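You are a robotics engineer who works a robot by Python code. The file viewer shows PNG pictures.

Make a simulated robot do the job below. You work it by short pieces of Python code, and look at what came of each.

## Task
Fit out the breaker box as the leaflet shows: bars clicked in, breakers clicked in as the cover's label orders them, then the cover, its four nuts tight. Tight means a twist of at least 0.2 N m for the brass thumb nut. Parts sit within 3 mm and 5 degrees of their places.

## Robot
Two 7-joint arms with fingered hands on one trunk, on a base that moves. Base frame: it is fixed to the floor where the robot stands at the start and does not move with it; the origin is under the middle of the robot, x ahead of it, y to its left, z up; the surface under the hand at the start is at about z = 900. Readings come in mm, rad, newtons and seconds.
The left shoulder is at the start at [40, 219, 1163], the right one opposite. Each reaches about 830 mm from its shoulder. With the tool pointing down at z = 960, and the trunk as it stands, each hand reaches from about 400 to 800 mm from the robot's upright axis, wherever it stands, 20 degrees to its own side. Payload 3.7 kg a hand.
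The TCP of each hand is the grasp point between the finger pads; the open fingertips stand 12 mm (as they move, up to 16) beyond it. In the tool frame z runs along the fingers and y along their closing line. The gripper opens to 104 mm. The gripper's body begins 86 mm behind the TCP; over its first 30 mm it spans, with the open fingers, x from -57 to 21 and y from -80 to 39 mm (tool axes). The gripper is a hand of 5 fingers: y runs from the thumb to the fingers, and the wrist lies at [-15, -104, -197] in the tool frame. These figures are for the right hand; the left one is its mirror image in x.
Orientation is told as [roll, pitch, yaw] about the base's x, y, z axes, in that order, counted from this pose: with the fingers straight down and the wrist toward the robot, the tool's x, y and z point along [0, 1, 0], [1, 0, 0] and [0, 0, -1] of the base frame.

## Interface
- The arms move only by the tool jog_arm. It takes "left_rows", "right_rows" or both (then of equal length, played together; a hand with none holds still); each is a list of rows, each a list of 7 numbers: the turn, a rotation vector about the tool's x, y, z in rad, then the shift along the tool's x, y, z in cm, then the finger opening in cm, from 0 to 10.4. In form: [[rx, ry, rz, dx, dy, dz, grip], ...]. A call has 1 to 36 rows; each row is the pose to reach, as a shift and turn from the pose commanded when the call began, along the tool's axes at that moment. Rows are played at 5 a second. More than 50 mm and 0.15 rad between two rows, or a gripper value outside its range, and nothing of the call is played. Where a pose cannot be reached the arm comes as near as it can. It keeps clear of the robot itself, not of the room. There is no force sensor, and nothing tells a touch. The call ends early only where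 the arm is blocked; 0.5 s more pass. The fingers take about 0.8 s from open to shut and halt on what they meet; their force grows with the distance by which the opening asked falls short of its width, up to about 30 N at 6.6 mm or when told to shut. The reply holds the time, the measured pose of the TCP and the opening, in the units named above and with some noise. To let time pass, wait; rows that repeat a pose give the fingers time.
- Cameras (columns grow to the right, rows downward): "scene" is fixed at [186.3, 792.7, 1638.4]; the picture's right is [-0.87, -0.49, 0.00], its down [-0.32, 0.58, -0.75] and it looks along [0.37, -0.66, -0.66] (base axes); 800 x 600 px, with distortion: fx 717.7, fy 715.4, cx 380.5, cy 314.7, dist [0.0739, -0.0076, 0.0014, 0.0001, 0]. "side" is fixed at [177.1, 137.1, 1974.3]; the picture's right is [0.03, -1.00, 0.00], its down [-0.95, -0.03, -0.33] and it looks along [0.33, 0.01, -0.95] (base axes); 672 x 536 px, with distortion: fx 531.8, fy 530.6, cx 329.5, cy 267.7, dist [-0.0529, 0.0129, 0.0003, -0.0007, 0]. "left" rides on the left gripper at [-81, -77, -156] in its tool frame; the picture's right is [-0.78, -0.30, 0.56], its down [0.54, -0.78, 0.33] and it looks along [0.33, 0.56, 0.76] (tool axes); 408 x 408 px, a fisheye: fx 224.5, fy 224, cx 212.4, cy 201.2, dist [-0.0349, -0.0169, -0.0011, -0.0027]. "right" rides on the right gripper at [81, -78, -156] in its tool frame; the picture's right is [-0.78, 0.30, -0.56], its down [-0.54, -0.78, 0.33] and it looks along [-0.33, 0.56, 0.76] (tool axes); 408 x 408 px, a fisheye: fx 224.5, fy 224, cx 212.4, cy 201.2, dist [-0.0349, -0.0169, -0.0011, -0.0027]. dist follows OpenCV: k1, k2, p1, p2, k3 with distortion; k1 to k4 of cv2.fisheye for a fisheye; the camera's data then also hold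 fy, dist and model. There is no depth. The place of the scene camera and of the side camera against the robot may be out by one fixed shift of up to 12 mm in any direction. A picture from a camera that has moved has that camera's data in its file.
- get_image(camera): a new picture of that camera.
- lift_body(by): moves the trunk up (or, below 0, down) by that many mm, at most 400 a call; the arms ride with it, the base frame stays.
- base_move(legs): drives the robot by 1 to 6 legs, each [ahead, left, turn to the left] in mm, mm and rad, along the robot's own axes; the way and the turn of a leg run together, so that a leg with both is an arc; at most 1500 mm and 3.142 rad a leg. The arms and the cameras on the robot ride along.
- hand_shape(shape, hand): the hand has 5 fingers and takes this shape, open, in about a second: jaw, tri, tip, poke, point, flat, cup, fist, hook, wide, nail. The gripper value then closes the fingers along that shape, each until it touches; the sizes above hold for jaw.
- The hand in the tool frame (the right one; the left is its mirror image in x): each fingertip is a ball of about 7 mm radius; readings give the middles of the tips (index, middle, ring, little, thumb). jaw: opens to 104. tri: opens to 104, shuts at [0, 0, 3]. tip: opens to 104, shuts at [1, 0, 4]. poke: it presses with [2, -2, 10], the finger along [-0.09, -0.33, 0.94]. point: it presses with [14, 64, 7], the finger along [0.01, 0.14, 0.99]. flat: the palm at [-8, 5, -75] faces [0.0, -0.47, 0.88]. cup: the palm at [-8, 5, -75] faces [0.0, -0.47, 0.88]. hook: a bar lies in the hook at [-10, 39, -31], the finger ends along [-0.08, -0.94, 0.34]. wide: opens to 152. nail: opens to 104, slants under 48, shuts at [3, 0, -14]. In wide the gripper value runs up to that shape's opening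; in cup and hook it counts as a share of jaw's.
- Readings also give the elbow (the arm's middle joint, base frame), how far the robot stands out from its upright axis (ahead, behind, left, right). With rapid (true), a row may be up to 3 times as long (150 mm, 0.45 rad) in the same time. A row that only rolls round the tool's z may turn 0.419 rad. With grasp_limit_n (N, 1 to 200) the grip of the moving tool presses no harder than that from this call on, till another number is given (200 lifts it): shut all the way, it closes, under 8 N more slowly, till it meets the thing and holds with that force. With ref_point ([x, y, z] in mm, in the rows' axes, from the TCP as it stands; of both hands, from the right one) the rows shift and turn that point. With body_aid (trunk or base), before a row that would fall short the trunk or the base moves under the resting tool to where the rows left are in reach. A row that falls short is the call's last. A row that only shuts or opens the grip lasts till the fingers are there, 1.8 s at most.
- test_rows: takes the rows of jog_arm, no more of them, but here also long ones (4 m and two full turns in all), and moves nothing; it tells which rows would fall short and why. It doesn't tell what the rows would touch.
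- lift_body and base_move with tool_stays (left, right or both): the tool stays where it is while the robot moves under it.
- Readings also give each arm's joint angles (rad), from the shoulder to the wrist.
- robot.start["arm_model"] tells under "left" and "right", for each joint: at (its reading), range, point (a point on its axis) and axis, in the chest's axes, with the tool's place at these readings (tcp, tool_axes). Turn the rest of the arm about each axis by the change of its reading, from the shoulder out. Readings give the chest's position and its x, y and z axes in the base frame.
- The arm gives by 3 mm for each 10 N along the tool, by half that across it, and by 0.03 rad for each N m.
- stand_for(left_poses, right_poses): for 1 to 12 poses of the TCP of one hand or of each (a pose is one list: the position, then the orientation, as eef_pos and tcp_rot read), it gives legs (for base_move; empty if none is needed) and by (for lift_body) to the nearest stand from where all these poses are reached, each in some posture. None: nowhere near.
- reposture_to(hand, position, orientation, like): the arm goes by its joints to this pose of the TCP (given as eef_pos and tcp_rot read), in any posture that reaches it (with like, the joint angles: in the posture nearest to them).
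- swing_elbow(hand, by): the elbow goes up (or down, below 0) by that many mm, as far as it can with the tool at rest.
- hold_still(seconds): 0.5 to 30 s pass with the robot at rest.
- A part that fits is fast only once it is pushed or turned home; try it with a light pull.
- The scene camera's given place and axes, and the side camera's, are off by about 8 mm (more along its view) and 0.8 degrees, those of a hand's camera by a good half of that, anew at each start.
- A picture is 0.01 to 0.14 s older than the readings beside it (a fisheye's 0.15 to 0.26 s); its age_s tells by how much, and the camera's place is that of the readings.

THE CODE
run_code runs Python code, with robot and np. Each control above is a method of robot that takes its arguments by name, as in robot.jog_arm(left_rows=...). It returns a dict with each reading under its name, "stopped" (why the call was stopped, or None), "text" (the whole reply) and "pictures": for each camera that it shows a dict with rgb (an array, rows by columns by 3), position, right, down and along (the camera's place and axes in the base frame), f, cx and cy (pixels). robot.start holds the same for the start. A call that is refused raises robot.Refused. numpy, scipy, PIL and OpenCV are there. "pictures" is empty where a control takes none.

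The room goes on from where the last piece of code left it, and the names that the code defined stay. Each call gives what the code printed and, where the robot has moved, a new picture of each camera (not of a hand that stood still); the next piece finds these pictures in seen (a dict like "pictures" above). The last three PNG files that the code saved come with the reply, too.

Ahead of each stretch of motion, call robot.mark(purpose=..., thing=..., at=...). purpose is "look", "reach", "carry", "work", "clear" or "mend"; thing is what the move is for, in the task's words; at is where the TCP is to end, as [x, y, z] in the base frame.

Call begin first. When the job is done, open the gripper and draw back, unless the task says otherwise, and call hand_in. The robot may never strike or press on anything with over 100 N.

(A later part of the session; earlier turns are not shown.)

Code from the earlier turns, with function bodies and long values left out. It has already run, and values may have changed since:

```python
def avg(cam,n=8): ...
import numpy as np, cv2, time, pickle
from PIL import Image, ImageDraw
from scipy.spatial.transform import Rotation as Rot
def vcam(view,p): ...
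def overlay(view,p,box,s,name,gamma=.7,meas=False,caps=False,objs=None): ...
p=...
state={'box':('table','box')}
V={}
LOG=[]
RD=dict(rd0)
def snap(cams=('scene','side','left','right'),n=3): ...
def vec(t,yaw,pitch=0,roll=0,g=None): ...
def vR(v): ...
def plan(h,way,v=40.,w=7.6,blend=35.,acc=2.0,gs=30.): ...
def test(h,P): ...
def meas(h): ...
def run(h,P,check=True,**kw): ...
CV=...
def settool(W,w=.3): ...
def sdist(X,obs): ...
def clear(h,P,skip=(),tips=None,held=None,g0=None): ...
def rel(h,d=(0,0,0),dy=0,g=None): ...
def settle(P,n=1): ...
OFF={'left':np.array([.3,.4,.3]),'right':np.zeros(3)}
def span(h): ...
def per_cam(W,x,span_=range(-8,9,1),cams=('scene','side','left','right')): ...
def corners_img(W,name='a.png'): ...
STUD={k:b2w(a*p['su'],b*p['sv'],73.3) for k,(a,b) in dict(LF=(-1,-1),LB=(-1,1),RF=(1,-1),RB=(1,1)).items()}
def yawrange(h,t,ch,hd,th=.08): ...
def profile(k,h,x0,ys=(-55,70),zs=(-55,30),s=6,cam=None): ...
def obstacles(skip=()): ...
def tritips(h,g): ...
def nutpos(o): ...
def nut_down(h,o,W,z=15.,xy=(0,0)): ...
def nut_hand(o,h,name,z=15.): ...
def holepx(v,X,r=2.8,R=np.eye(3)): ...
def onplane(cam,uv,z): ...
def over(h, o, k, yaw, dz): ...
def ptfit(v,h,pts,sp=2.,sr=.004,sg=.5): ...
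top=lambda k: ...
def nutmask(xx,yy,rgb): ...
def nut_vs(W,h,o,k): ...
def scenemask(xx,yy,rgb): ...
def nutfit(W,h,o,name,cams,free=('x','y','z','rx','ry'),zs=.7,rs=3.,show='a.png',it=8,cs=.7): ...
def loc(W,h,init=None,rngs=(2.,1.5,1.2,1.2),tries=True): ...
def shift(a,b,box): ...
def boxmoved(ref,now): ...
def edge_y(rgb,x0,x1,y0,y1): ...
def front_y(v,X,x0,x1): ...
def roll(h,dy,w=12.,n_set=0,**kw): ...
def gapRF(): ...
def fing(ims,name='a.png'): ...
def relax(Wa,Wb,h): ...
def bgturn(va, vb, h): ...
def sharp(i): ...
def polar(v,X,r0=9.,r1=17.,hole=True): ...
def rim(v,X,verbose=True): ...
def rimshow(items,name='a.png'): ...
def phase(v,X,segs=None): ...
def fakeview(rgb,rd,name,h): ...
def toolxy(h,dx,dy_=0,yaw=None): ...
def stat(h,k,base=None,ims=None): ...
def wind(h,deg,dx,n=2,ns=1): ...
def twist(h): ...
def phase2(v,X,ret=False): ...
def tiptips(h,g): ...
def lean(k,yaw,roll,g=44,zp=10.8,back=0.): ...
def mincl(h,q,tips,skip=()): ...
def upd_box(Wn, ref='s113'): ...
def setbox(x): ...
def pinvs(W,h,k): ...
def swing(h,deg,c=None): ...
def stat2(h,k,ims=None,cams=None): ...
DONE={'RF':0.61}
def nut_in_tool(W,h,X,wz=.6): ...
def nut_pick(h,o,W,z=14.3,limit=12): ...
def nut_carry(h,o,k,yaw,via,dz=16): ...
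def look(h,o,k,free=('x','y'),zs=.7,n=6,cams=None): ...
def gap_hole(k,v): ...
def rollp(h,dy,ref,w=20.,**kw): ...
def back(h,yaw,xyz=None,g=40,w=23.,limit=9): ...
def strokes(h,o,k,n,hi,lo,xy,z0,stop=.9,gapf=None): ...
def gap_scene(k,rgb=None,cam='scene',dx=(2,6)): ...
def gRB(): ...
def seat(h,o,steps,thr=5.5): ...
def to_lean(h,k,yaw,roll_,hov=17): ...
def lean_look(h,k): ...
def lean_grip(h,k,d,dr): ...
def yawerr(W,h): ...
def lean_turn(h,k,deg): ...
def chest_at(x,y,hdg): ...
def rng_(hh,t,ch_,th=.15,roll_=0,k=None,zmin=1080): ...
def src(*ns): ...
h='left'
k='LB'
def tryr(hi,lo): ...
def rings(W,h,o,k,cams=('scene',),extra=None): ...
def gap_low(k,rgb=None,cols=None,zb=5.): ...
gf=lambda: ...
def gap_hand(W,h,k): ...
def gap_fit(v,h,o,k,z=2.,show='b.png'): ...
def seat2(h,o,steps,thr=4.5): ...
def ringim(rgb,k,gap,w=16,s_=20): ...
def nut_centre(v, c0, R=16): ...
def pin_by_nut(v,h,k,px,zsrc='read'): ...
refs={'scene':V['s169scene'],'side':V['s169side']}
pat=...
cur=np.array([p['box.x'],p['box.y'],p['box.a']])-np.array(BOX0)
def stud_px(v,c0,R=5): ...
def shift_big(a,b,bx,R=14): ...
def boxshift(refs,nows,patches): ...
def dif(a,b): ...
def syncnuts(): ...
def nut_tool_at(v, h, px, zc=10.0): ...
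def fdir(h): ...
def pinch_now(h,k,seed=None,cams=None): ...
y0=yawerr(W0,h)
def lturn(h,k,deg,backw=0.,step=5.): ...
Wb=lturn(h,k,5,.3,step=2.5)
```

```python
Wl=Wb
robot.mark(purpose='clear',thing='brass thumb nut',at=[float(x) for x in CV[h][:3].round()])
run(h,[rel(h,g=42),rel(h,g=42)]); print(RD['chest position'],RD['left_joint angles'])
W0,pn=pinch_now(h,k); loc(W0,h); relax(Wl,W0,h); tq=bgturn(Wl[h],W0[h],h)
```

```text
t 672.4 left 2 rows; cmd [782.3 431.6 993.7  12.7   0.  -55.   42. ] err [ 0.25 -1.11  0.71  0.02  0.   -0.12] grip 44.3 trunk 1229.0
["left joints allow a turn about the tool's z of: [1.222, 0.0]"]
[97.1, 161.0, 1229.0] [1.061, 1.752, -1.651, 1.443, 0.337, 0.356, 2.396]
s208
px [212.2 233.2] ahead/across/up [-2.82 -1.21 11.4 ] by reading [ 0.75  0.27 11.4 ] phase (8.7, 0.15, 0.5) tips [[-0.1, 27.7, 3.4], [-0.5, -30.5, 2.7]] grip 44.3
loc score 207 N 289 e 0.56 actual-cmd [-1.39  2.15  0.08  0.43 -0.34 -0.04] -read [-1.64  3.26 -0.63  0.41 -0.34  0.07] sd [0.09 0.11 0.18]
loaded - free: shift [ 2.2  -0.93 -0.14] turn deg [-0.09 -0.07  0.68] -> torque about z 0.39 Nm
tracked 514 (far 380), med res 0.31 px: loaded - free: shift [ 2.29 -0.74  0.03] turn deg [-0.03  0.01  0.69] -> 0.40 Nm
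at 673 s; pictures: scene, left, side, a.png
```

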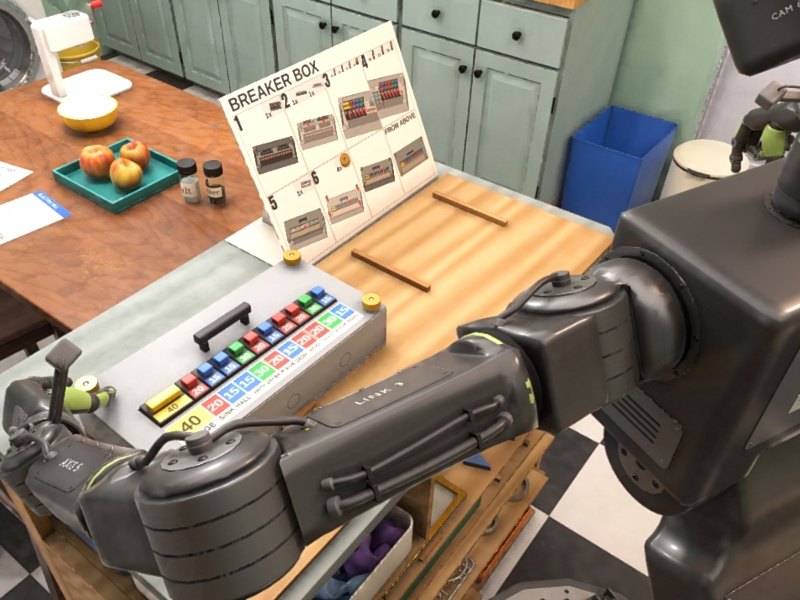

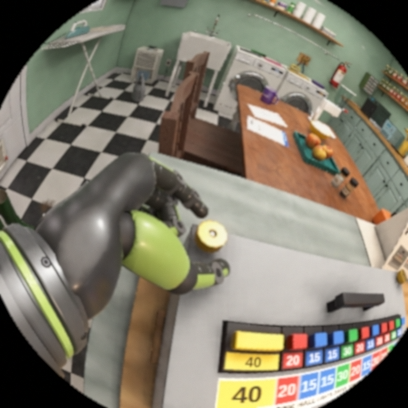

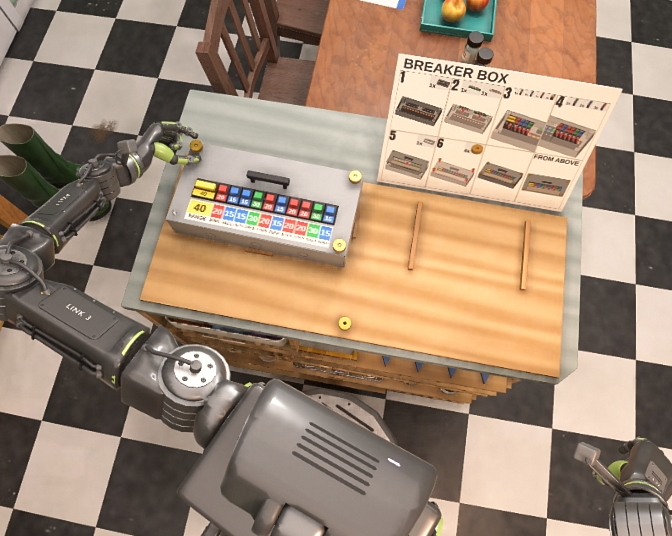

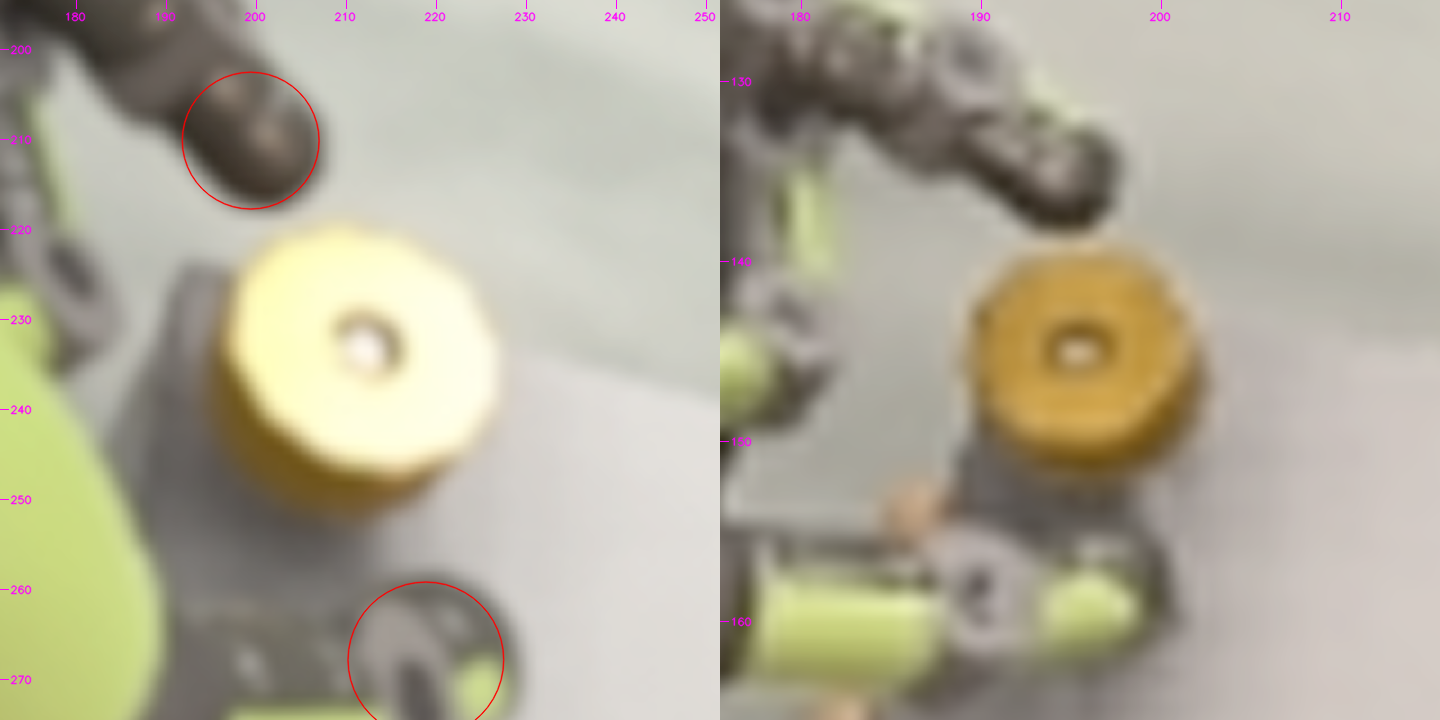

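```python
DONE['LB']=round(tq,2); OFF[h]=np.zeros(3)
nows={'scene':avg('scene',6),'side':avg('side',6)}; dx5=boxshift(refs,nows,[x for x in pat if x[1][0]!=255]); 
p['n1.x']+=.7; X=nutpos('n1'); S=STUD['LF']; c=CV[h].copy(); z_=vR(c)[:,2]
def tryn(yn,hi,lo):
    P=[vec(c[:3]+[0,0,30]-z_*10,c[3],0,-52,42),vec([690,380,1070],c[3]+(yn-c[3])*.25,0,-30,42),vec([560,260,1070],c[3]+(yn-c[3])*.6,0,-8,38),vec([X[0],X[1],1010],yn,0,0,35),vec([X[0],X[1],922],yn,0,0,35),
       vec([X[0]+10,X[1]+20,1040],yn,0,0,0),vec([520,290,1050],(yn+hi)/2,0,0,0),vec([S[0],S[1],1035],hi,0,0,0),vec([S[0],S[1],996],hi,0,0,0)]+[vec([S[0],S[1],996],y,0,0,0) for y in np.linspace(hi,lo,7)[1:]]
    try: return test(h,np.array(P))[:330]
    except Exception as e: return str(e)[:200]
for yn in(34.5,64.5,94.5,-85.5,-115.5,-145.5): print(yn,tryn(yn,60,-60))
```

```text
scene (292, 284, 335, 335) [1.46 0.08] 0.96 [-1.87 -0.86]
scene (195, 303, 252, 348) [ 0.83 -1.84] 0.98 [ 1.31 -3.42]
scene (356, 288, 384, 312) [1.77 1.49] 0.86 [-3.76  1.61]
side (190, 180, 240, 222) [ 1.18 -2.23] 0.89 [ 5.15 -1.99]
side (240, 172, 290, 232) [ 0.88 -0.72] 0.92 [ 1.67 -1.72]
side (290, 195, 350, 252) [0.39 0.92] 0.93 [-2.02 -0.85]
box shift [ 1.65 -2.5 ] turn -1.948 deg res [-0.07 -0.05  0.29  0.06  0.13 -0.38 -0.01  0.05 -0.07 -0.17 -0.27  0.5 ]
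34.5 left hand would fall short: row 3, 4, 5, 6, 7, 8 (row 3: joint 4 at its end (1 is at the shoulder); short by 51.0 mm and 0.122 rad; another posture of the arm reaches the last pose; with body_aid the robot looks for a place from which the rows are in reach)
64.5 left hand would fall short: row 4, 5, 6, 7 (row 4: joint 2, 7 at its end (1 is at the shoulder); short by 140.0 mm and 0.262 rad; another posture of the arm reaches the last pose; with body_aid the robot looks for a place from which the rows are in reach)
94.5 left hand would fall short: row 4, 5, 6, 7 (row 4: joint 2, 7 at its end (1 is at the shoulder); short by 189.0 mm and 0.524 rad; another posture of the arm reaches the last pose; with body_aid the robot looks for a place from which the rows are in reach)
-85.5 left hand would fall short: row 4, 5, 6, 7, 8, 9, 10 (row 4: joint 4 at its end (1 is at the shoulder); short by 122.0 mm and 0.384 rad; another posture of the arm reaches the last pose; with body_aid the robot looks for a place from which the rows are in reach)
-115.5 left hand would fall short: row 7, 8, 9, 10 (row 7: joint 4 at its end (1 is at the shoulder); short by 129.0 mm and 1.1 rad; another posture of the arm reaches the last pose; with body_aid the robot looks for a place from which the rows are in reach)
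-145.5 left hand would fall short: row 7, 8 (row 7: joint 4 at its end (1 is at the shoulder); short by 35.0 mm and 0.367 rad; another posture of the arm reaches the last pose; with body_aid the robot looks for a place from which the rows are in reach)
at 673 s; pictures: scene, side
```

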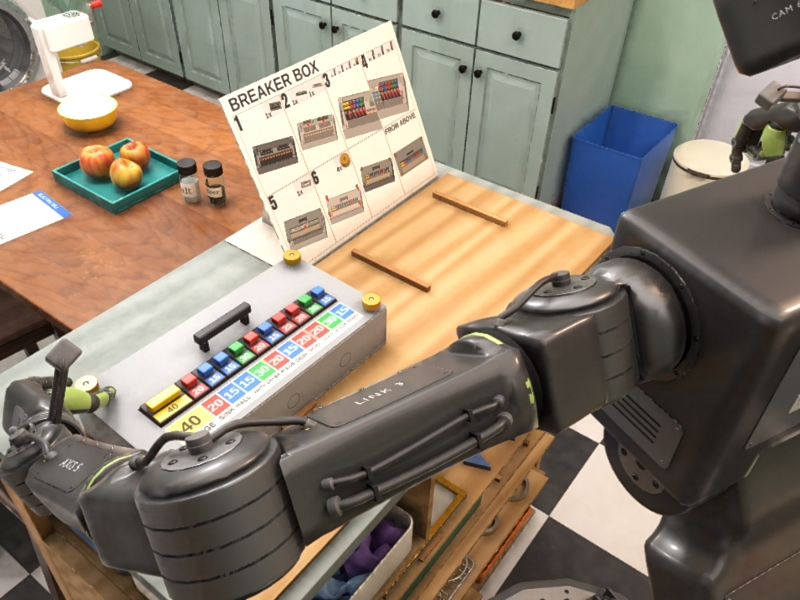

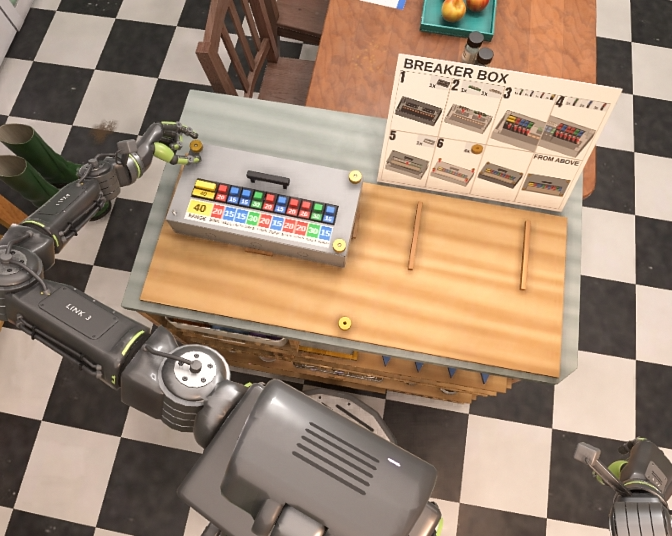

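```python
setbox(cur+dx5); syncnuts(); S=STUD['LF']
def tryn(yn,hi0,lo,hi):
    P=[vec(c[:3]+[0,0,30]-z_*10,c[3],0,-52,42),vec([720,370,1070],-30,0,-30,42),vec([600,230,1065],(yn-30)/2,0,-8,38),vec([X[0]+20,X[1]+10,1010],yn,0,0,35),vec([X[0],X[1],922],yn,0,0,35),
       vec([X[0]+30,X[1]+10,1030],yn,0,0,0),vec([590,250,1050],(yn+hi0)/2,0,0,0),vec([S[0],S[1],1035],hi0,0,0,0),vec([S[0],S[1],996],hi0,0,0,0)]
    P+=[vec([S[0],S[1],996],y,0,0,0) for y in np.linspace(hi0,lo,5)[1:]]
    t1=t2=''
    try: t1=test(h,np.array(P))[:250]
    except Exception as e: t1=str(e)[:200]
    P=P[:3]+[vec([S[0],S[1],1035],-90,0,0,0)]+[vec([S[0],S[1],996],y,0,0,0) for y in list(np.linspace(-90,lo,4))+list(np.linspace(lo,hi,7))[1:]]
    try: t2=test(h,np.array(P))[:250]
    except Exception as e: t2=str(e)[:200]
    return t1,t2
for a_ in[(-115.5,-20,-200,10),(-145.5,-20,-230,40),(-145.5,-40,-250,70),(-145.5,10,-270,30)]: print(a_,tryn(*a_))
```

```text
{'LF': array([626.81, 458.68, 980.95]), 'LB': array([782.07, 428.02, 980.95]), 'RF': array([559.43, 117.54, 980.95]), 'RB': array([714.68,  86.87, 980.95])}
(-115.5, -20, -200, 10) ('every row is in reach', 'every row is in reach')
(-145.5, -20, -230, 40) ('every row is in reach', 'every row is in reach')
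(-145.5, -40, -250, 70) ('every row is in reach', 'every row is in reach')
(-145.5, 10, -270, 30) ('every row is in reach', 'every row is in reach')
at 673 s; pictures: scene, side
```

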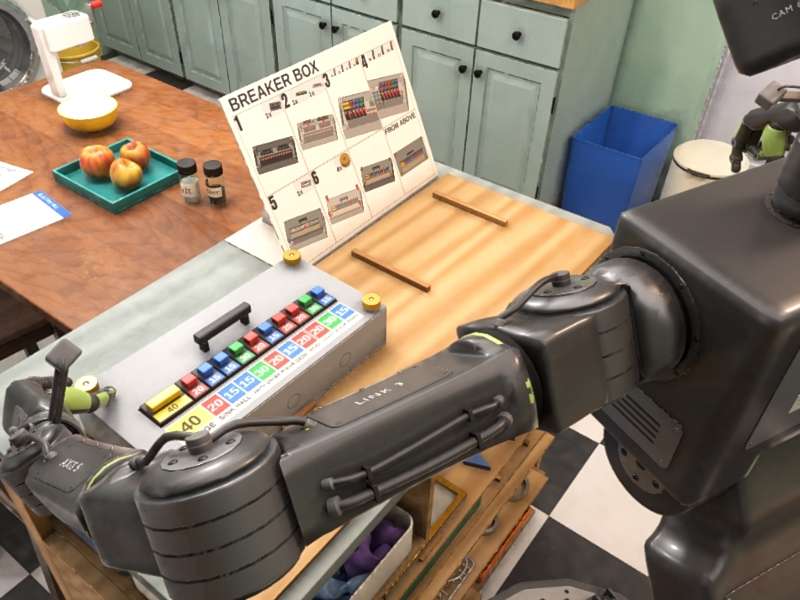

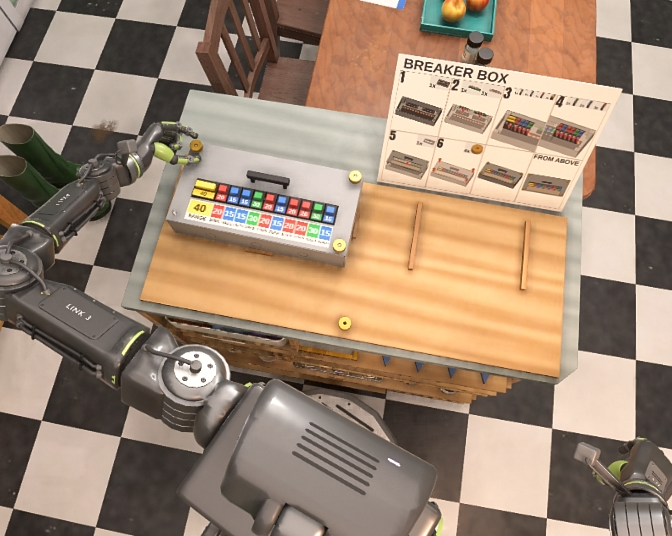

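```python
o='n1'; k='LF'; yn=-145.8
qh=vec([X[0],X[1],p['z0']+30],yn,0,0,35); qd=qh.copy(); qd[2]=p['z0']+14.3
way=[vec(c[:3]+[0,0,32]-z_*6,c[3]-2,0,-52,42),vec([722,372,1066],-28,0,-28,42),vec([600,235,1062],-85,0,-5,39),vec([X[0]+22,X[1]+14,1020],yn+3,0,0,35),vec([X[0],X[1],965],yn,0,0,35),qh]
P=settle(plan(h,way,v=34,w=8.2,blend=[8,30,35,30,10]),2); print(len(P)); print(P.round(1))
clear(h,np.vstack([P,qd]),tips=tiptips(h,38),g0=38); print(test(h,np.vstack([P,qd])))
```

```text
28
[[ 782.   432.9 1003.6   12.1    0.   -54.2   42. ]
 [ 779.8  434.5 1028.5    9.8    0.   -51.5   42. ]
 [ 769.5  423.6 1036.5    3.     0.   -47.2   42. ]
 [ 759.   412.2 1043.    -3.8    0.   -43.    42. ]
 [ 748.6  400.9 1049.5  -10.7    0.   -38.8   42. ]
 [ 738.1  389.4 1055.9  -17.5    0.   -34.5   42. ]
 [ 726.7  377.  1061.3  -24.4    0.   -30.5   41.9]
 [ 713.8  362.7 1064.7  -31.5    0.   -26.8   41.8]
 [ 698.7  345.8 1065.2  -38.9    0.   -23.6   41.4]
 [ 682.7  327.9 1064.7  -46.3    0.   -20.6   41. ]
 [ 666.8  310.  1064.2  -53.8    0.   -17.6   40.6]
 [ 650.9  292.1 1063.7  -61.2    0.   -14.6   40.3]
 [ 634.9  274.2 1063.1  -68.7    0.   -11.6   39.9]
 [ 618.9  256.4 1062.6  -76.1    0.    -8.6   39.5]
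 [ 601.3  238.7 1060.7  -83.8    0.    -6.1   39. ]
 [ 581.3  221.7 1057.   -91.6    0.    -4.5   38.5]
 [ 559.3  205.3 1051.4  -99.6    0.    -3.7   38. ]
 [ 536.9  189.1 1045.6 -107.6    0.    -3.    37.4]
 [ 514.6  172.9 1039.8 -115.6    0.    -2.4   36.9]
 [ 492.3  156.7 1034.  -123.6    0.    -1.7   36.3]
 [ 470.   140.4 1028.1 -131.6    0.    -1.    35.8]
 [ 447.   123.8 1018.9 -139.5    0.    -0.3   35.2]
 [ 428.7  111.3  994.7 -144.2    0.    -0.    35. ]
 [ 417.6  104.2  964.2 -145.7    0.     0.    35. ]
 [ 416.8  103.7  944.3 -145.8    0.     0.    35. ]
 [ 416.8  103.7  937.6 -145.8    0.     0.    35. ]
 [ 416.8  103.7  937.6 -145.8    0.     0.    35. ]
 [ 416.8  103.7  937.6 -145.8    0.     0.    35. ]]
clear(29 rows): idx3-board 2.9@28, thumb3-board 3.1@28, thumb3-n1 6.2@28, idx3-n1 8.8@25, thumb3-n2 9.2@0, idx3-n2 9.8@0
every row is in reach
at 673 s; pictures: scene, side
```

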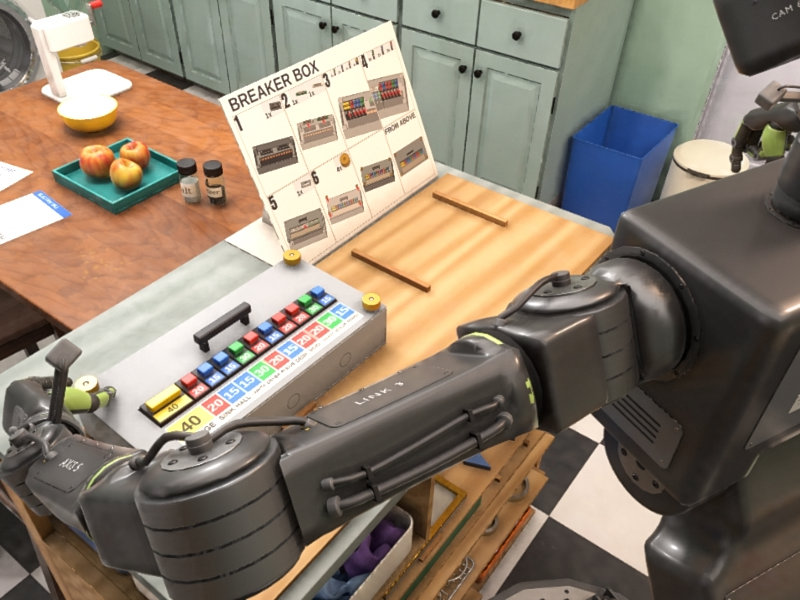

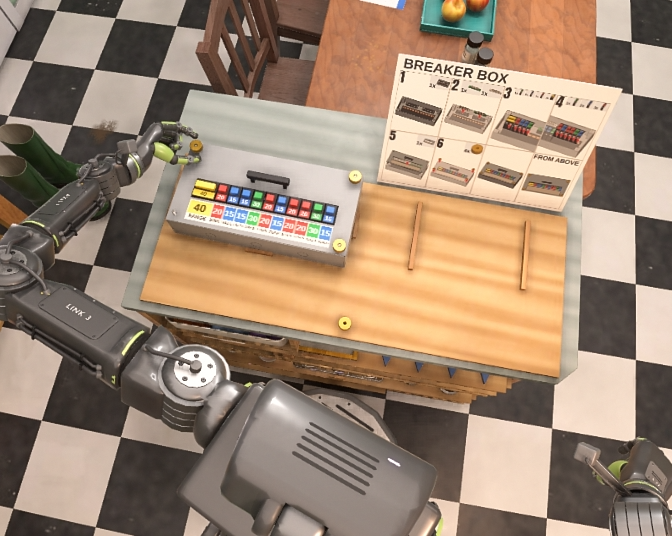

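```python
robot.mark(purpose='reach',thing='brass thumb nut',at=[417.,104.,922.])
run(h,P); print(RD['left_joint angles'],RD['left_elbow'])
W=snap(('scene',h,'side'),n=6); settool(W); E=loc(W,h); x,Rt=nut_in_tool(W,h,nutpos(o)); print(phase2(W[h],onplane(vcam(W[h],p),holepx(W[h],nutpos(o)+[0,0,15.1]),p['z0']+15.1)),RD['left_fingertips'])
Image.fromarray(overlay(W[h],p,(150,170,290,310),8,None)).save('a.png')
```

```text
t 679.6 left 28 rows; cmd [ 416.8  103.7  937.6 -145.8    0.     0.    35. ] err [ 0.12 -0.98 -2.15  0.1   0.34  0.  ] grip 34.5 trunk 1228.3
["left joints allow a turn about the tool's z of: [3.665, -1.047]"]
[0.623, 0.82, -0.766, 2.149, -1.557, 1.499, 2.229] [492.7, 431.1, 1055.3]
s209
loc score 36 N 41 e 0.29 actual-cmd [ 0.4  -1.99 -1.39 -0.24  0.42  0.08] -read [ 0.28 -1.01  0.76 -0.34  0.08  0.08] sd [0.16 0.27 0.33]
nut in tool [-1.98 -0.61 28.51] model [-1.91 -0.57 28.62]
(17.7, 0.08, 1.1) [[0.4, 24.9, 4.3], [8.2, -3.4, -47.7], [25.3, -7.3, -56.4], [35.6, -8.4, -62.3], [-0.6, -26.0, 2.3]]
at 680 s; pictures: scene, left, side, a.png
```

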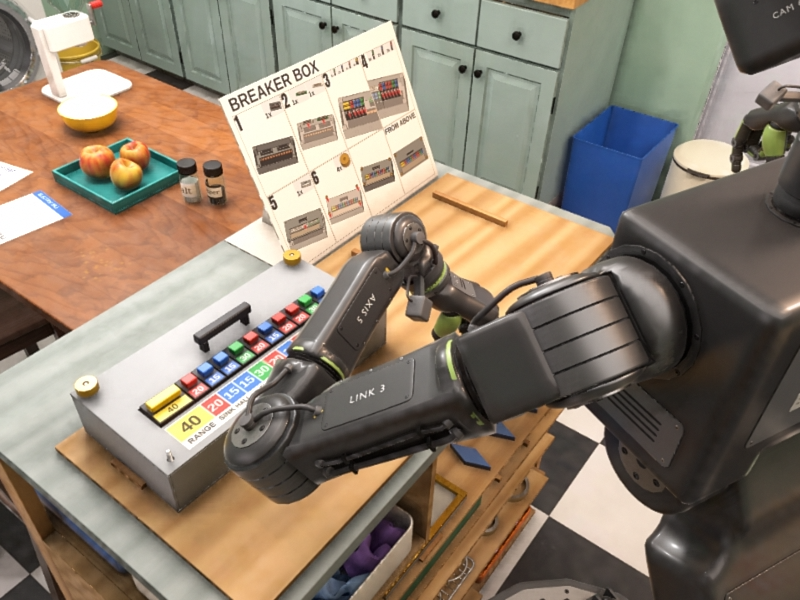

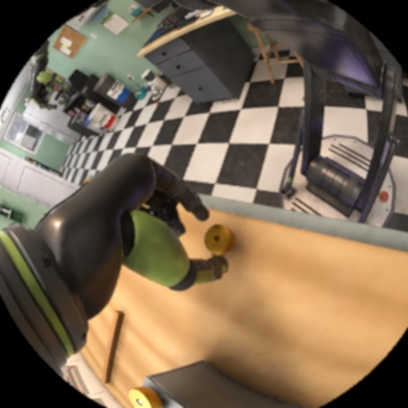

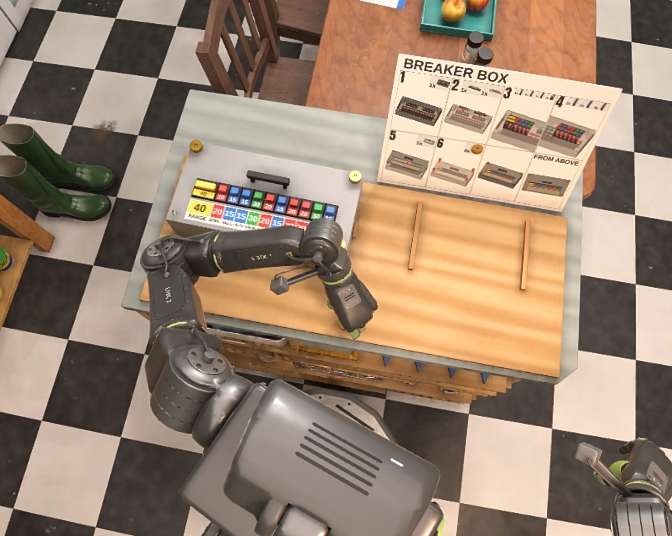

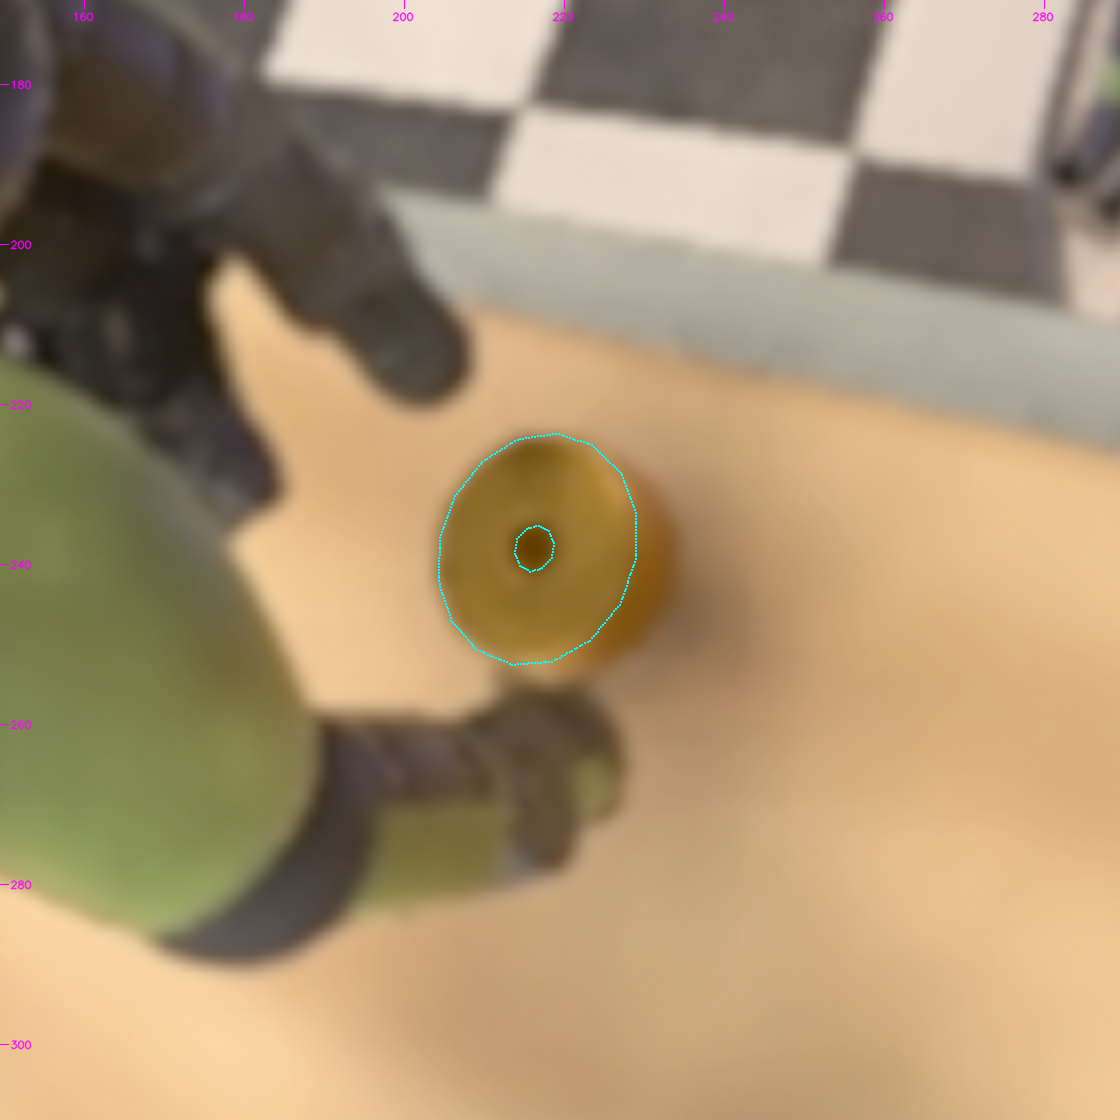

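```python
W=nut_pick(h,o,W); print(meas(h),meas(h)[2]-p['z0'],state[o],[p[o+'H0.'+kk] for kk in 'xyz'],RD['left_elbow'],RD['left_joint angles'])
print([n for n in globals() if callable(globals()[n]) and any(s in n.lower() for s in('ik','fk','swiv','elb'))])
```

```text
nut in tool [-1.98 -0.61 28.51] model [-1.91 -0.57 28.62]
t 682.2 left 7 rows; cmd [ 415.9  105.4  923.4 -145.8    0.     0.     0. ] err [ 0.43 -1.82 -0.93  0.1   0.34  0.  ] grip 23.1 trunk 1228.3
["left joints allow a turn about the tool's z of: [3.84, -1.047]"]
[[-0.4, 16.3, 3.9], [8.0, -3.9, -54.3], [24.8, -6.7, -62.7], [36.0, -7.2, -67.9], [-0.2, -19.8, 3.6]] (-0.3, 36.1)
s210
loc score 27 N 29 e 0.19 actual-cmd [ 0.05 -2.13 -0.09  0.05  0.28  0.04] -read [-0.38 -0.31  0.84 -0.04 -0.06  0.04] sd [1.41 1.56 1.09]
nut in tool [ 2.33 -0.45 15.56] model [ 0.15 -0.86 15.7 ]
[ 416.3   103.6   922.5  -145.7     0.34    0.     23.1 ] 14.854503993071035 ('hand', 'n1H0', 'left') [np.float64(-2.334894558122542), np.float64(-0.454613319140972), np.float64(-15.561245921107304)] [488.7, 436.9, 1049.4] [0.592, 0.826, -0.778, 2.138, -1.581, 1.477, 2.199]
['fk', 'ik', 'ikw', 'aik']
at 682 s; pictures: scene, left, side, a.png
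```

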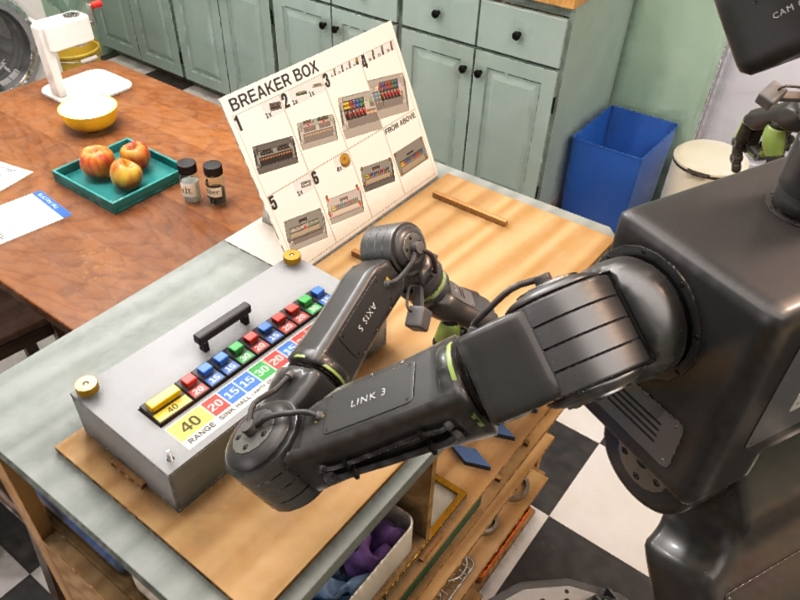

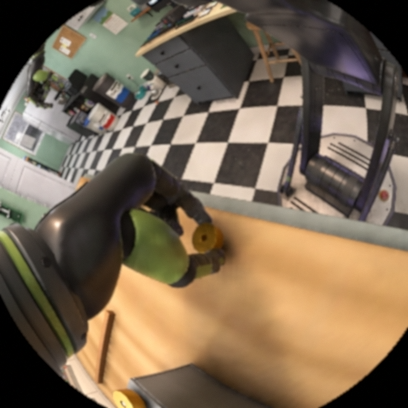

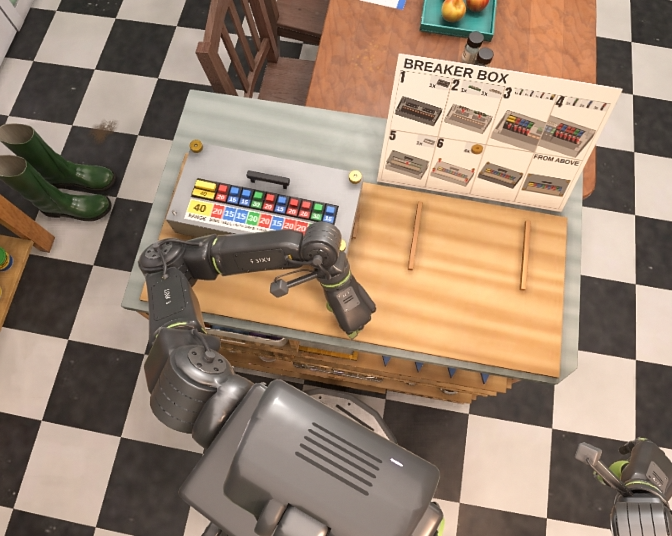

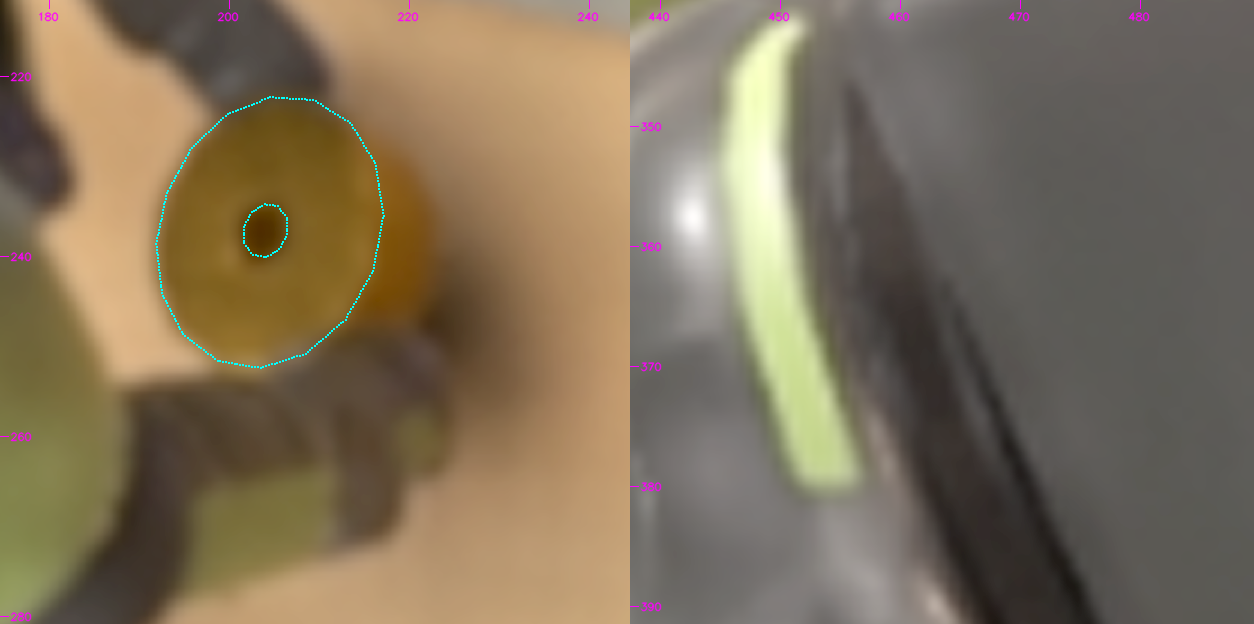

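```python
p['n1H0.x'],p['n1H0.y'],p['n1H0.z']=-1.85,-.85,-14.7
AM={hh:robot.start['arm_model'][hh] for hh in('left','right')}
def fk2(hh,q):
    a=AM[hh]; R=np.eye(3); t=np.zeros(3); pts=[]; axs=[]
    for i in range(7):
        P_=R@np.array(a['point'][i])+t; ax=R@np.array(a['axis'][i]); pts.append(P_); axs.append(ax); Ri=Rot.from_rotvec(ax/np.linalg.norm(ax)*(q[i]-a['at'][i])).as_matrix(); R=Ri@R; t=Ri@(t-P_)+P_
    return R@np.array(a['tool_axes']).T,R@np.array(a['tcp'])+t,np.array(pts),np.array(axs)
def chest(rd): return np.array(rd['chest axes']).T,np.array(rd['chest position'])
Rc,tc=chest(RD); R_,t_,pts,axs=fk2(h,RD['left_joint angles']); 
for Rc_ in(Rc,Rc.T): print((Rc_@t_+tc).round(1),(Rc_@pts[3]+tc).round(1))
print(RD['left_eef_pos'],RD['left_elbow'])
def jac(hh,q):
    R,t,pts,axs=fk2(hh,q); return np.vstack([np.cross(axs,t-pts).T/300,axs.T])
# which cost is stationary along the null space in the logged postures?
rng=np.array(AM[h]['range']); mid=rng.mean(1); half=(rng[:,1]-rng[:,0])/2
Q=np.array([rr['left_joint angles'] for tag,rr,_ in LOG if 'left_joint angles' in rr and rr.get('t',0)>550 and tag=='jog'])
for pw in(2,4,6):
    s_=[]
    for q in Q:
        n=np.linalg.svd(jac(h,q))[2][-1]; g=pw*((q-mid)/half)**(pw-1)/half; s_.append(n@g/np.linalg.norm(g))
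    print(pw,np.round(np.abs(s_),2))
```

```text
[414.  103.1 923.4] [ 485.2  432.8 1050.9]
[277.3 425.  923.5] [   5.   624.6 1050.2]
[416.3, 103.6, 922.5] [488.7, 436.9, 1049.4]
2 [0.53 0.54 0.52 0.41 0.41 0.41 0.41 0.41 0.61 0.37 0.62 0.39 0.61 0.37 0.61 0.38 0.62 0.38 0.59 0.38 0.65 0.63 0.61 0.38 0.49 0.52 0.54 0.53 0.35 0.37 0.37
 0.33 0.41 0.41 0.41 0.31 0.17 0.21 0.22 0.34 0.34 0.24 0.14 0.17 0.43 0.44 0.44 0.29 0.28]
4 [0.66 0.66 0.65 0.23 0.23 0.23 0.24 0.24 0.67 0.1  0.7  0.14 0.67 0.1  0.66 0.11 0.68 0.11 0.63 0.12 0.74 0.64 0.67 0.13 0.29 0.37 0.45 0.45 0.22 0.23 0.23
 0.18 0.29 0.29 0.29 0.15 0.   0.4  0.41 0.22 0.22 0.11 0.01 0.34 0.59 0.54 0.53 0.29 0.28]
6 [0.67 0.67 0.67 0.11 0.12 0.12 0.13 0.13 0.66 0.04 0.7  0.01 0.66 0.04 0.65 0.03 0.68 0.03 0.61 0.02 0.7  0.59 0.66 0.02 0.17 0.28 0.39 0.38 0.12 0.13 0.13
 0.07 0.19 0.19 0.19 0.07 0.05 0.43 0.45 0.13 0.14 0.05 0.03 0.35 0.62 0.51 0.5  0.3  0.3 ]
at 682 s; pictures: none, as the robot has not moved
```

```python
def simarm(q,poses,Rc,tc,al=0.,pw=2,wt=np.ones(7),off=np.zeros(3)):
    q=np.array(q,float); out=[]
    for x in poses:
        Rd=Rc.T@vR(x); td=Rc.T@(x[:3]+off-tc)
        for it in range(4):
            R,t,pts,axs=fk2(h,q); J=np.vstack([np.cross(axs,t-pts).T/300,axs.T]); e=np.r_[(td-t)/300,Rot.from_matrix(Rd@R.T).as_rotvec()]
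            Wi=np.diag(1/wt); Jp=Wi@J.T@np.linalg.inv(J@Wi@J.T+1e-4*np.eye(6)); dq=Jp@e
            if it<2: dq+=-(np.eye(7)-Jp@J)@(al*((q-mid)/half)**(pw-1)/half)
            q=np.clip(q+dq,rng[:,0]+.03,rng[:,1]-.03)
        R,t,pts,axs=fk2(h,q); out.append(np.r_[q,Rc@pts[3]+tc,np.linalg.norm(td-t)])
    return np.array(out)
q0=[1.061,1.752,-1.651,1.443,.337,.356,2.396]; q1=np.array([.623,.82,-.766,2.149,-1.557,1.499,2.229])
L=[(rr['t'],np.array(rr['left_joint angles']),rr['cmd']['left']) for tag,rr,_ in LOG if 'cmd' in rr and rr.get('t',0)>556 and 'left_joint angles' in rr]
def pathof(a,b,w=8.):
    n=int(max(1,np.ceil(max(abs(a[3]-b[3]),abs(a[5]-b[5]))/w),np.ceil(np.linalg.norm(a[:3]-b[:3])/30))); return [a+(b-a)*(i+1)/n for i in range(n)]
segs=[(q0,list(P),q1)]+[(L[i][1],pathof(L[i][2],L[i+1][2]),L[i+1][1]) for i in range(len(L)-3) if abs(L[i][2][3]-L[i+1][2][3])+abs(L[i][2][5]-L[i+1][2][5])>7 and L[i][0]>570 and not 590<L[i][0]<622]
print(len(segs))
for pw in(2,4,8):
  for al in(0,.02,.06,.2):
    e=[np.abs(simarm(a,pp,Rc,tc,al,pw)[-1,:7]-b).max() for a,pp,b in segs]; print(pw,al,np.round(e,2))
```

```text
21
2 0 [0.07 0.35 0.03 0.03 0.03 0.11 0.08 0.05 0.04 0.04 0.02 0.02 0.02 0.11 0.02 0.02 0.04 0.02 0.02 0.06 0.13]
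2 0.02 [0.07 0.05 0.22 0.3  0.26 0.18 0.11 0.03 0.08 0.29 0.02 0.01 0.02 0.18 0.03 0.02 0.04 0.01 0.02 0.06 0.14]
2 0.06 [0.11 0.48 0.51 0.72 0.57 0.62 0.42 0.09 0.17 0.58 0.11 0.04 0.05 0.32 0.06 0.03 0.04 0.02 0.04 0.06 0.14]
2 0.2 [1.69 1.26 0.94 1.35 1.01 1.29 1.   0.33 0.46 1.   0.39 0.17 0.18 0.68 0.16 0.07 0.04 0.1  0.11 0.06 0.16]
4 0 [0.07 0.35 0.03 0.03 0.03 0.11 0.08 0.05 0.04 0.04 0.02 0.02 0.02 0.11 0.02 0.02 0.04 0.02 0.02 0.06 0.13]
4 0.02 [0.06 0.18 0.08 0.14 0.11 0.05 0.03 0.03 0.06 0.14 0.01 0.01 0.02 0.13 0.03 0.02 0.04 0.02 0.02 0.06 0.13]
4 0.06 [0.07 0.08 0.22 0.31 0.27 0.21 0.13 0.03 0.1  0.29 0.02 0.01 0.02 0.19 0.03 0.02 0.04 0.02 0.02 0.06 0.14]
4 0.2 [1.71 0.55 0.42 0.67 0.49 0.6  0.41 0.12 0.23 0.48 0.1  0.05 0.07 0.34 0.06 0.02 0.06 0.02 0.04 0.06 0.15]
8 0 [0.07 0.35 0.03 0.03 0.03 0.11 0.08 0.05 0.04 0.04 0.02 0.02 0.02 0.11 0.02 0.02 0.04 0.02 0.02 0.06 0.13]
8 0.02 [0.06 0.27 0.03 0.05 0.03 0.07 0.06 0.04 0.04 0.07 0.02 0.02 0.02 0.11 0.03 0.02 0.04 0.02 0.02 0.06 0.13]
8 0.06 [0.04 0.14 0.04 0.1  0.08 0.05 0.03 0.03 0.06 0.1  0.02 0.02 0.02 0.13 0.03 0.02 0.04 0.02 0.02 0.06 0.13]
8 0.2 [0.03 0.1  0.1  0.23 0.16 0.16 0.07 0.03 0.1  0.17 0.03 0.01 0.02 0.17 0.03 0.02 0.04 0.02 0.02 0.06 0.14]
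at 682 s; pictures: none, as the robot has not moved
```

```python
def armclear(Qs,poses,verbose=True,every=3):
    obs=obstacles(()); rows=[]
    for x,ps in zip(Qs,poses):
        R,t,pts,axs=fk2(h,x[:7]); sh,el,wr=[Rc@pts[i]+tc for i in(1,3,5)]
        Xs=np.array([el+(wr-el)*s for s in np.linspace(0,1,8)]+[sh+(el-sh)*s for s in np.linspace(.4,1,4)]); r=np.r_[np.linspace(70,42,8),[60,60,65,70]]
        d,who=sdist(Xs,obs); d=d-r; j=d.argmin(); m=np.minimum(x[:7]-rng[:,0],rng[:,1]-x[:7]); rows.append((ps[3],ps[5],el,d[j],who[j],m.min(),m.argmin()+1,x[10],x[5]))
    if verbose:
        for r_ in rows[::every]+[rows[-1]]: print('yaw %6.0f roll %4.0f elbow %s clear %4.0f %-6s margin %.2f j%d short %.0f q6 %.2f'%(r_[0],r_[1],r_[2].round(0),r_[3],r_[4],r_[5],r_[6],r_[7],r_[8]))
    return min(r_[3] for r_ in rows)
qn=RD['left_joint angles']; c=CV[h].copy(); hi0=-5.
via=[vec([X[0]+40,X[1]+18,1035],yn+12,0,0,0),vec([585,255,1052],-85,0,0,0)]
qh=over(h,o,k,hi0,16); qh[6]=0
Pc=plan(h,[rel(h,(0,0,20))]+via+[vec([qh[0],qh[1],1038],hi0),qh],v=30,w=8.2,blend=[5,20,20,8])
Q1=simarm(qn,Pc,Rc,tc,.06,8); armclear(Q1,Pc)
def st(y): return vec([S[0],S[1],996],y,0,0,0)
path=pathof(st(hi0),st(-245),15)+pathof(st(-245),st(55),15)+pathof(st(55),st(-245),15)
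print('strokes'); Q2=simarm(Q1[-1,:7],path,Rc,tc,.06,8); armclear(Q2,path,every=2)
```

```text
yaw   -146 roll    0 elbow [ 487.  435. 1055.] clear   69 cover  margin 0.37 j4 short 0 q6 1.49
yaw   -138 roll    0 elbow [ 504.  445. 1090.] clear   80 cover  margin 0.34 j4 short 0 q6 1.53
yaw   -118 roll    0 elbow [ 483.  514. 1140.] clear  139 box    margin 0.34 j4 short 0 q6 1.41
yaw    -96 roll    0 elbow [ 430.  579. 1253.] clear  222 cover  margin 0.40 j4 short 0 q6 1.01
yaw    -72 roll    0 elbow [ 378.  585. 1347.] clear  223 box    margin 0.40 j4 short 0 q6 0.64
yaw    -49 roll    0 elbow [ 340.  572. 1400.] clear  218 box    margin 0.32 j7 short 0 q6 0.36
yaw    -25 roll    0 elbow [ 337.  529. 1452.] clear  219 box    margin 0.09 j7 short 0 q6 0.08
yaw     -5 roll    0 elbow [ 362.  488. 1474.] clear  213 box    margin 0.03 j7 short 0 q6 -0.11
yaw     -5 roll    0 elbow [ 367.  489. 1471.] clear  208 box    margin 0.05 j7 short 0 q6 -0.13
strokes
yaw    -20 roll    0 elbow [ 351.  554. 1418.] clear  181 box    margin 0.23 j7 short 0 q6 0.02
yaw    -50 roll    0 elbow [ 313.  619. 1314.] clear  181 box    margin 0.49 j2 short 0 q6 0.63
yaw    -80 roll    0 elbow [ 347.  618. 1274.] clear  181 box    margin 0.64 j2 short 0 q6 1.08
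yaw   -110 roll    0 elbow [ 393.  602. 1250.] clear  181 box    margin 0.54 j6 short 0 q6 1.47
yaw   -140 roll    0 elbow [ 432.  578. 1230.] clear  170 box    margin 0.21 j6 short 0 q6 1.80
yaw   -170 roll    0 elbow [ 457.  559. 1218.] clear  158 box    margin 0.03 j6 short 10 q6 1.98
yaw   -200 roll    0 elbow [ 465.  551. 1217.] clear  156 box    margin 0.03 j6 short 34 q6 1.98
yaw   -230 roll    0 elbow [ 460.  557. 1221.] clear  153 cover  margin 0.03 j6 short 33 q6 1.98
yaw   -230 roll    0 elbow [ 460.  557. 1223.] clear  153 cover  margin 0.03 j6 short 32 q6 1.98
yaw   -200 roll    0 elbow [ 466.  551. 1223.] clear  158 Y      margin 0.03 j6 short 28 q6 1.98
yaw   -170 roll    0 elbow [ 457.  559. 1225.] clear  160 box    margin 0.03 j6 short 4 q6 1.98
yaw   -140 roll    0 elbow [ 432.  579. 1228.] clear  170 box    margin 0.20 j6 short 0 q6 1.80
yaw   -110 roll    0 elbow [ 391.  603. 1235.] clear  180 box    margin 0.49 j6 short 0 q6 1.51
yaw    -80 roll    0 elbow [ 341.  623. 1245.] clear  181 box    margin 0.65 j2 short 0 q6 1.16
yaw    -50 roll    0 elbow [ 300.  631. 1268.] clear  181 box    margin 0.51 j2 short 0 q6 0.77
yaw    -20 roll    0 elbow [ 297.  621. 1320.] clear  182 box    margin 0.03 j7 short 18 q6 0.50
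yaw     10 roll    0 elbow [ 313.  590. 1075.] clear  106 board  margin 0.03 j7 short 24 q6 1.55
yaw     40 roll    0 elbow [322. 502. 979.] clear   11 board  margin 0.03 j1 short 61 q6 1.98
yaw     40 roll    0 elbow [322. 502. 979.] clear   11 board  margin 0.03 j1 short 61 q6 1.98
yaw     10 roll    0 elbow [321. 504. 981.] clear   13 board  margin 0.03 j1 short 68 q6 1.98
yaw    -20 roll    0 elbow [324. 511. 987.] clear   17 board  margin 0.03 j1 short 3 q6 1.78
yaw    -50 roll    0 elbow [ 334.  543. 1021.] clear   46 board  margin 0.10 j1 short 0 q6 1.76
yaw    -80 roll    0 elbow [ 360.  567. 1064.] clear   86 board  margin 0.13 j1 short 0 q6 1.83
yaw   -110 roll    0 elbow [ 395.  578. 1116.] clear  140 board  margin 0.09 j6 short 0 q6 1.92
yaw   -140 roll    0 elbow [ 428.  581. 1212.] clear  188 box    margin 0.03 j3 short 34 q6 1.87
yaw   -170 roll    0 elbow [ 460.  555. 1252.] clear  161 n2     margin 0.04 j3 short 0 q6 1.90
yaw   -200 roll    0 elbow [ 469.  546. 1260.] clear  157 Y      margin 0.05 j6 short 0 q6 1.96
yaw   -230 roll    0 elbow [ 462.  553. 1255.] clear  151 cover  margin 0.03 j6 short 4 q6 1.98
yaw   -245 roll    0 elbow [ 453.  562. 1246.] clear  152 cover  margin 0.03 j6 short 7 q6 1.98
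at 682 s; pictures: none, as the robot has not moved
```

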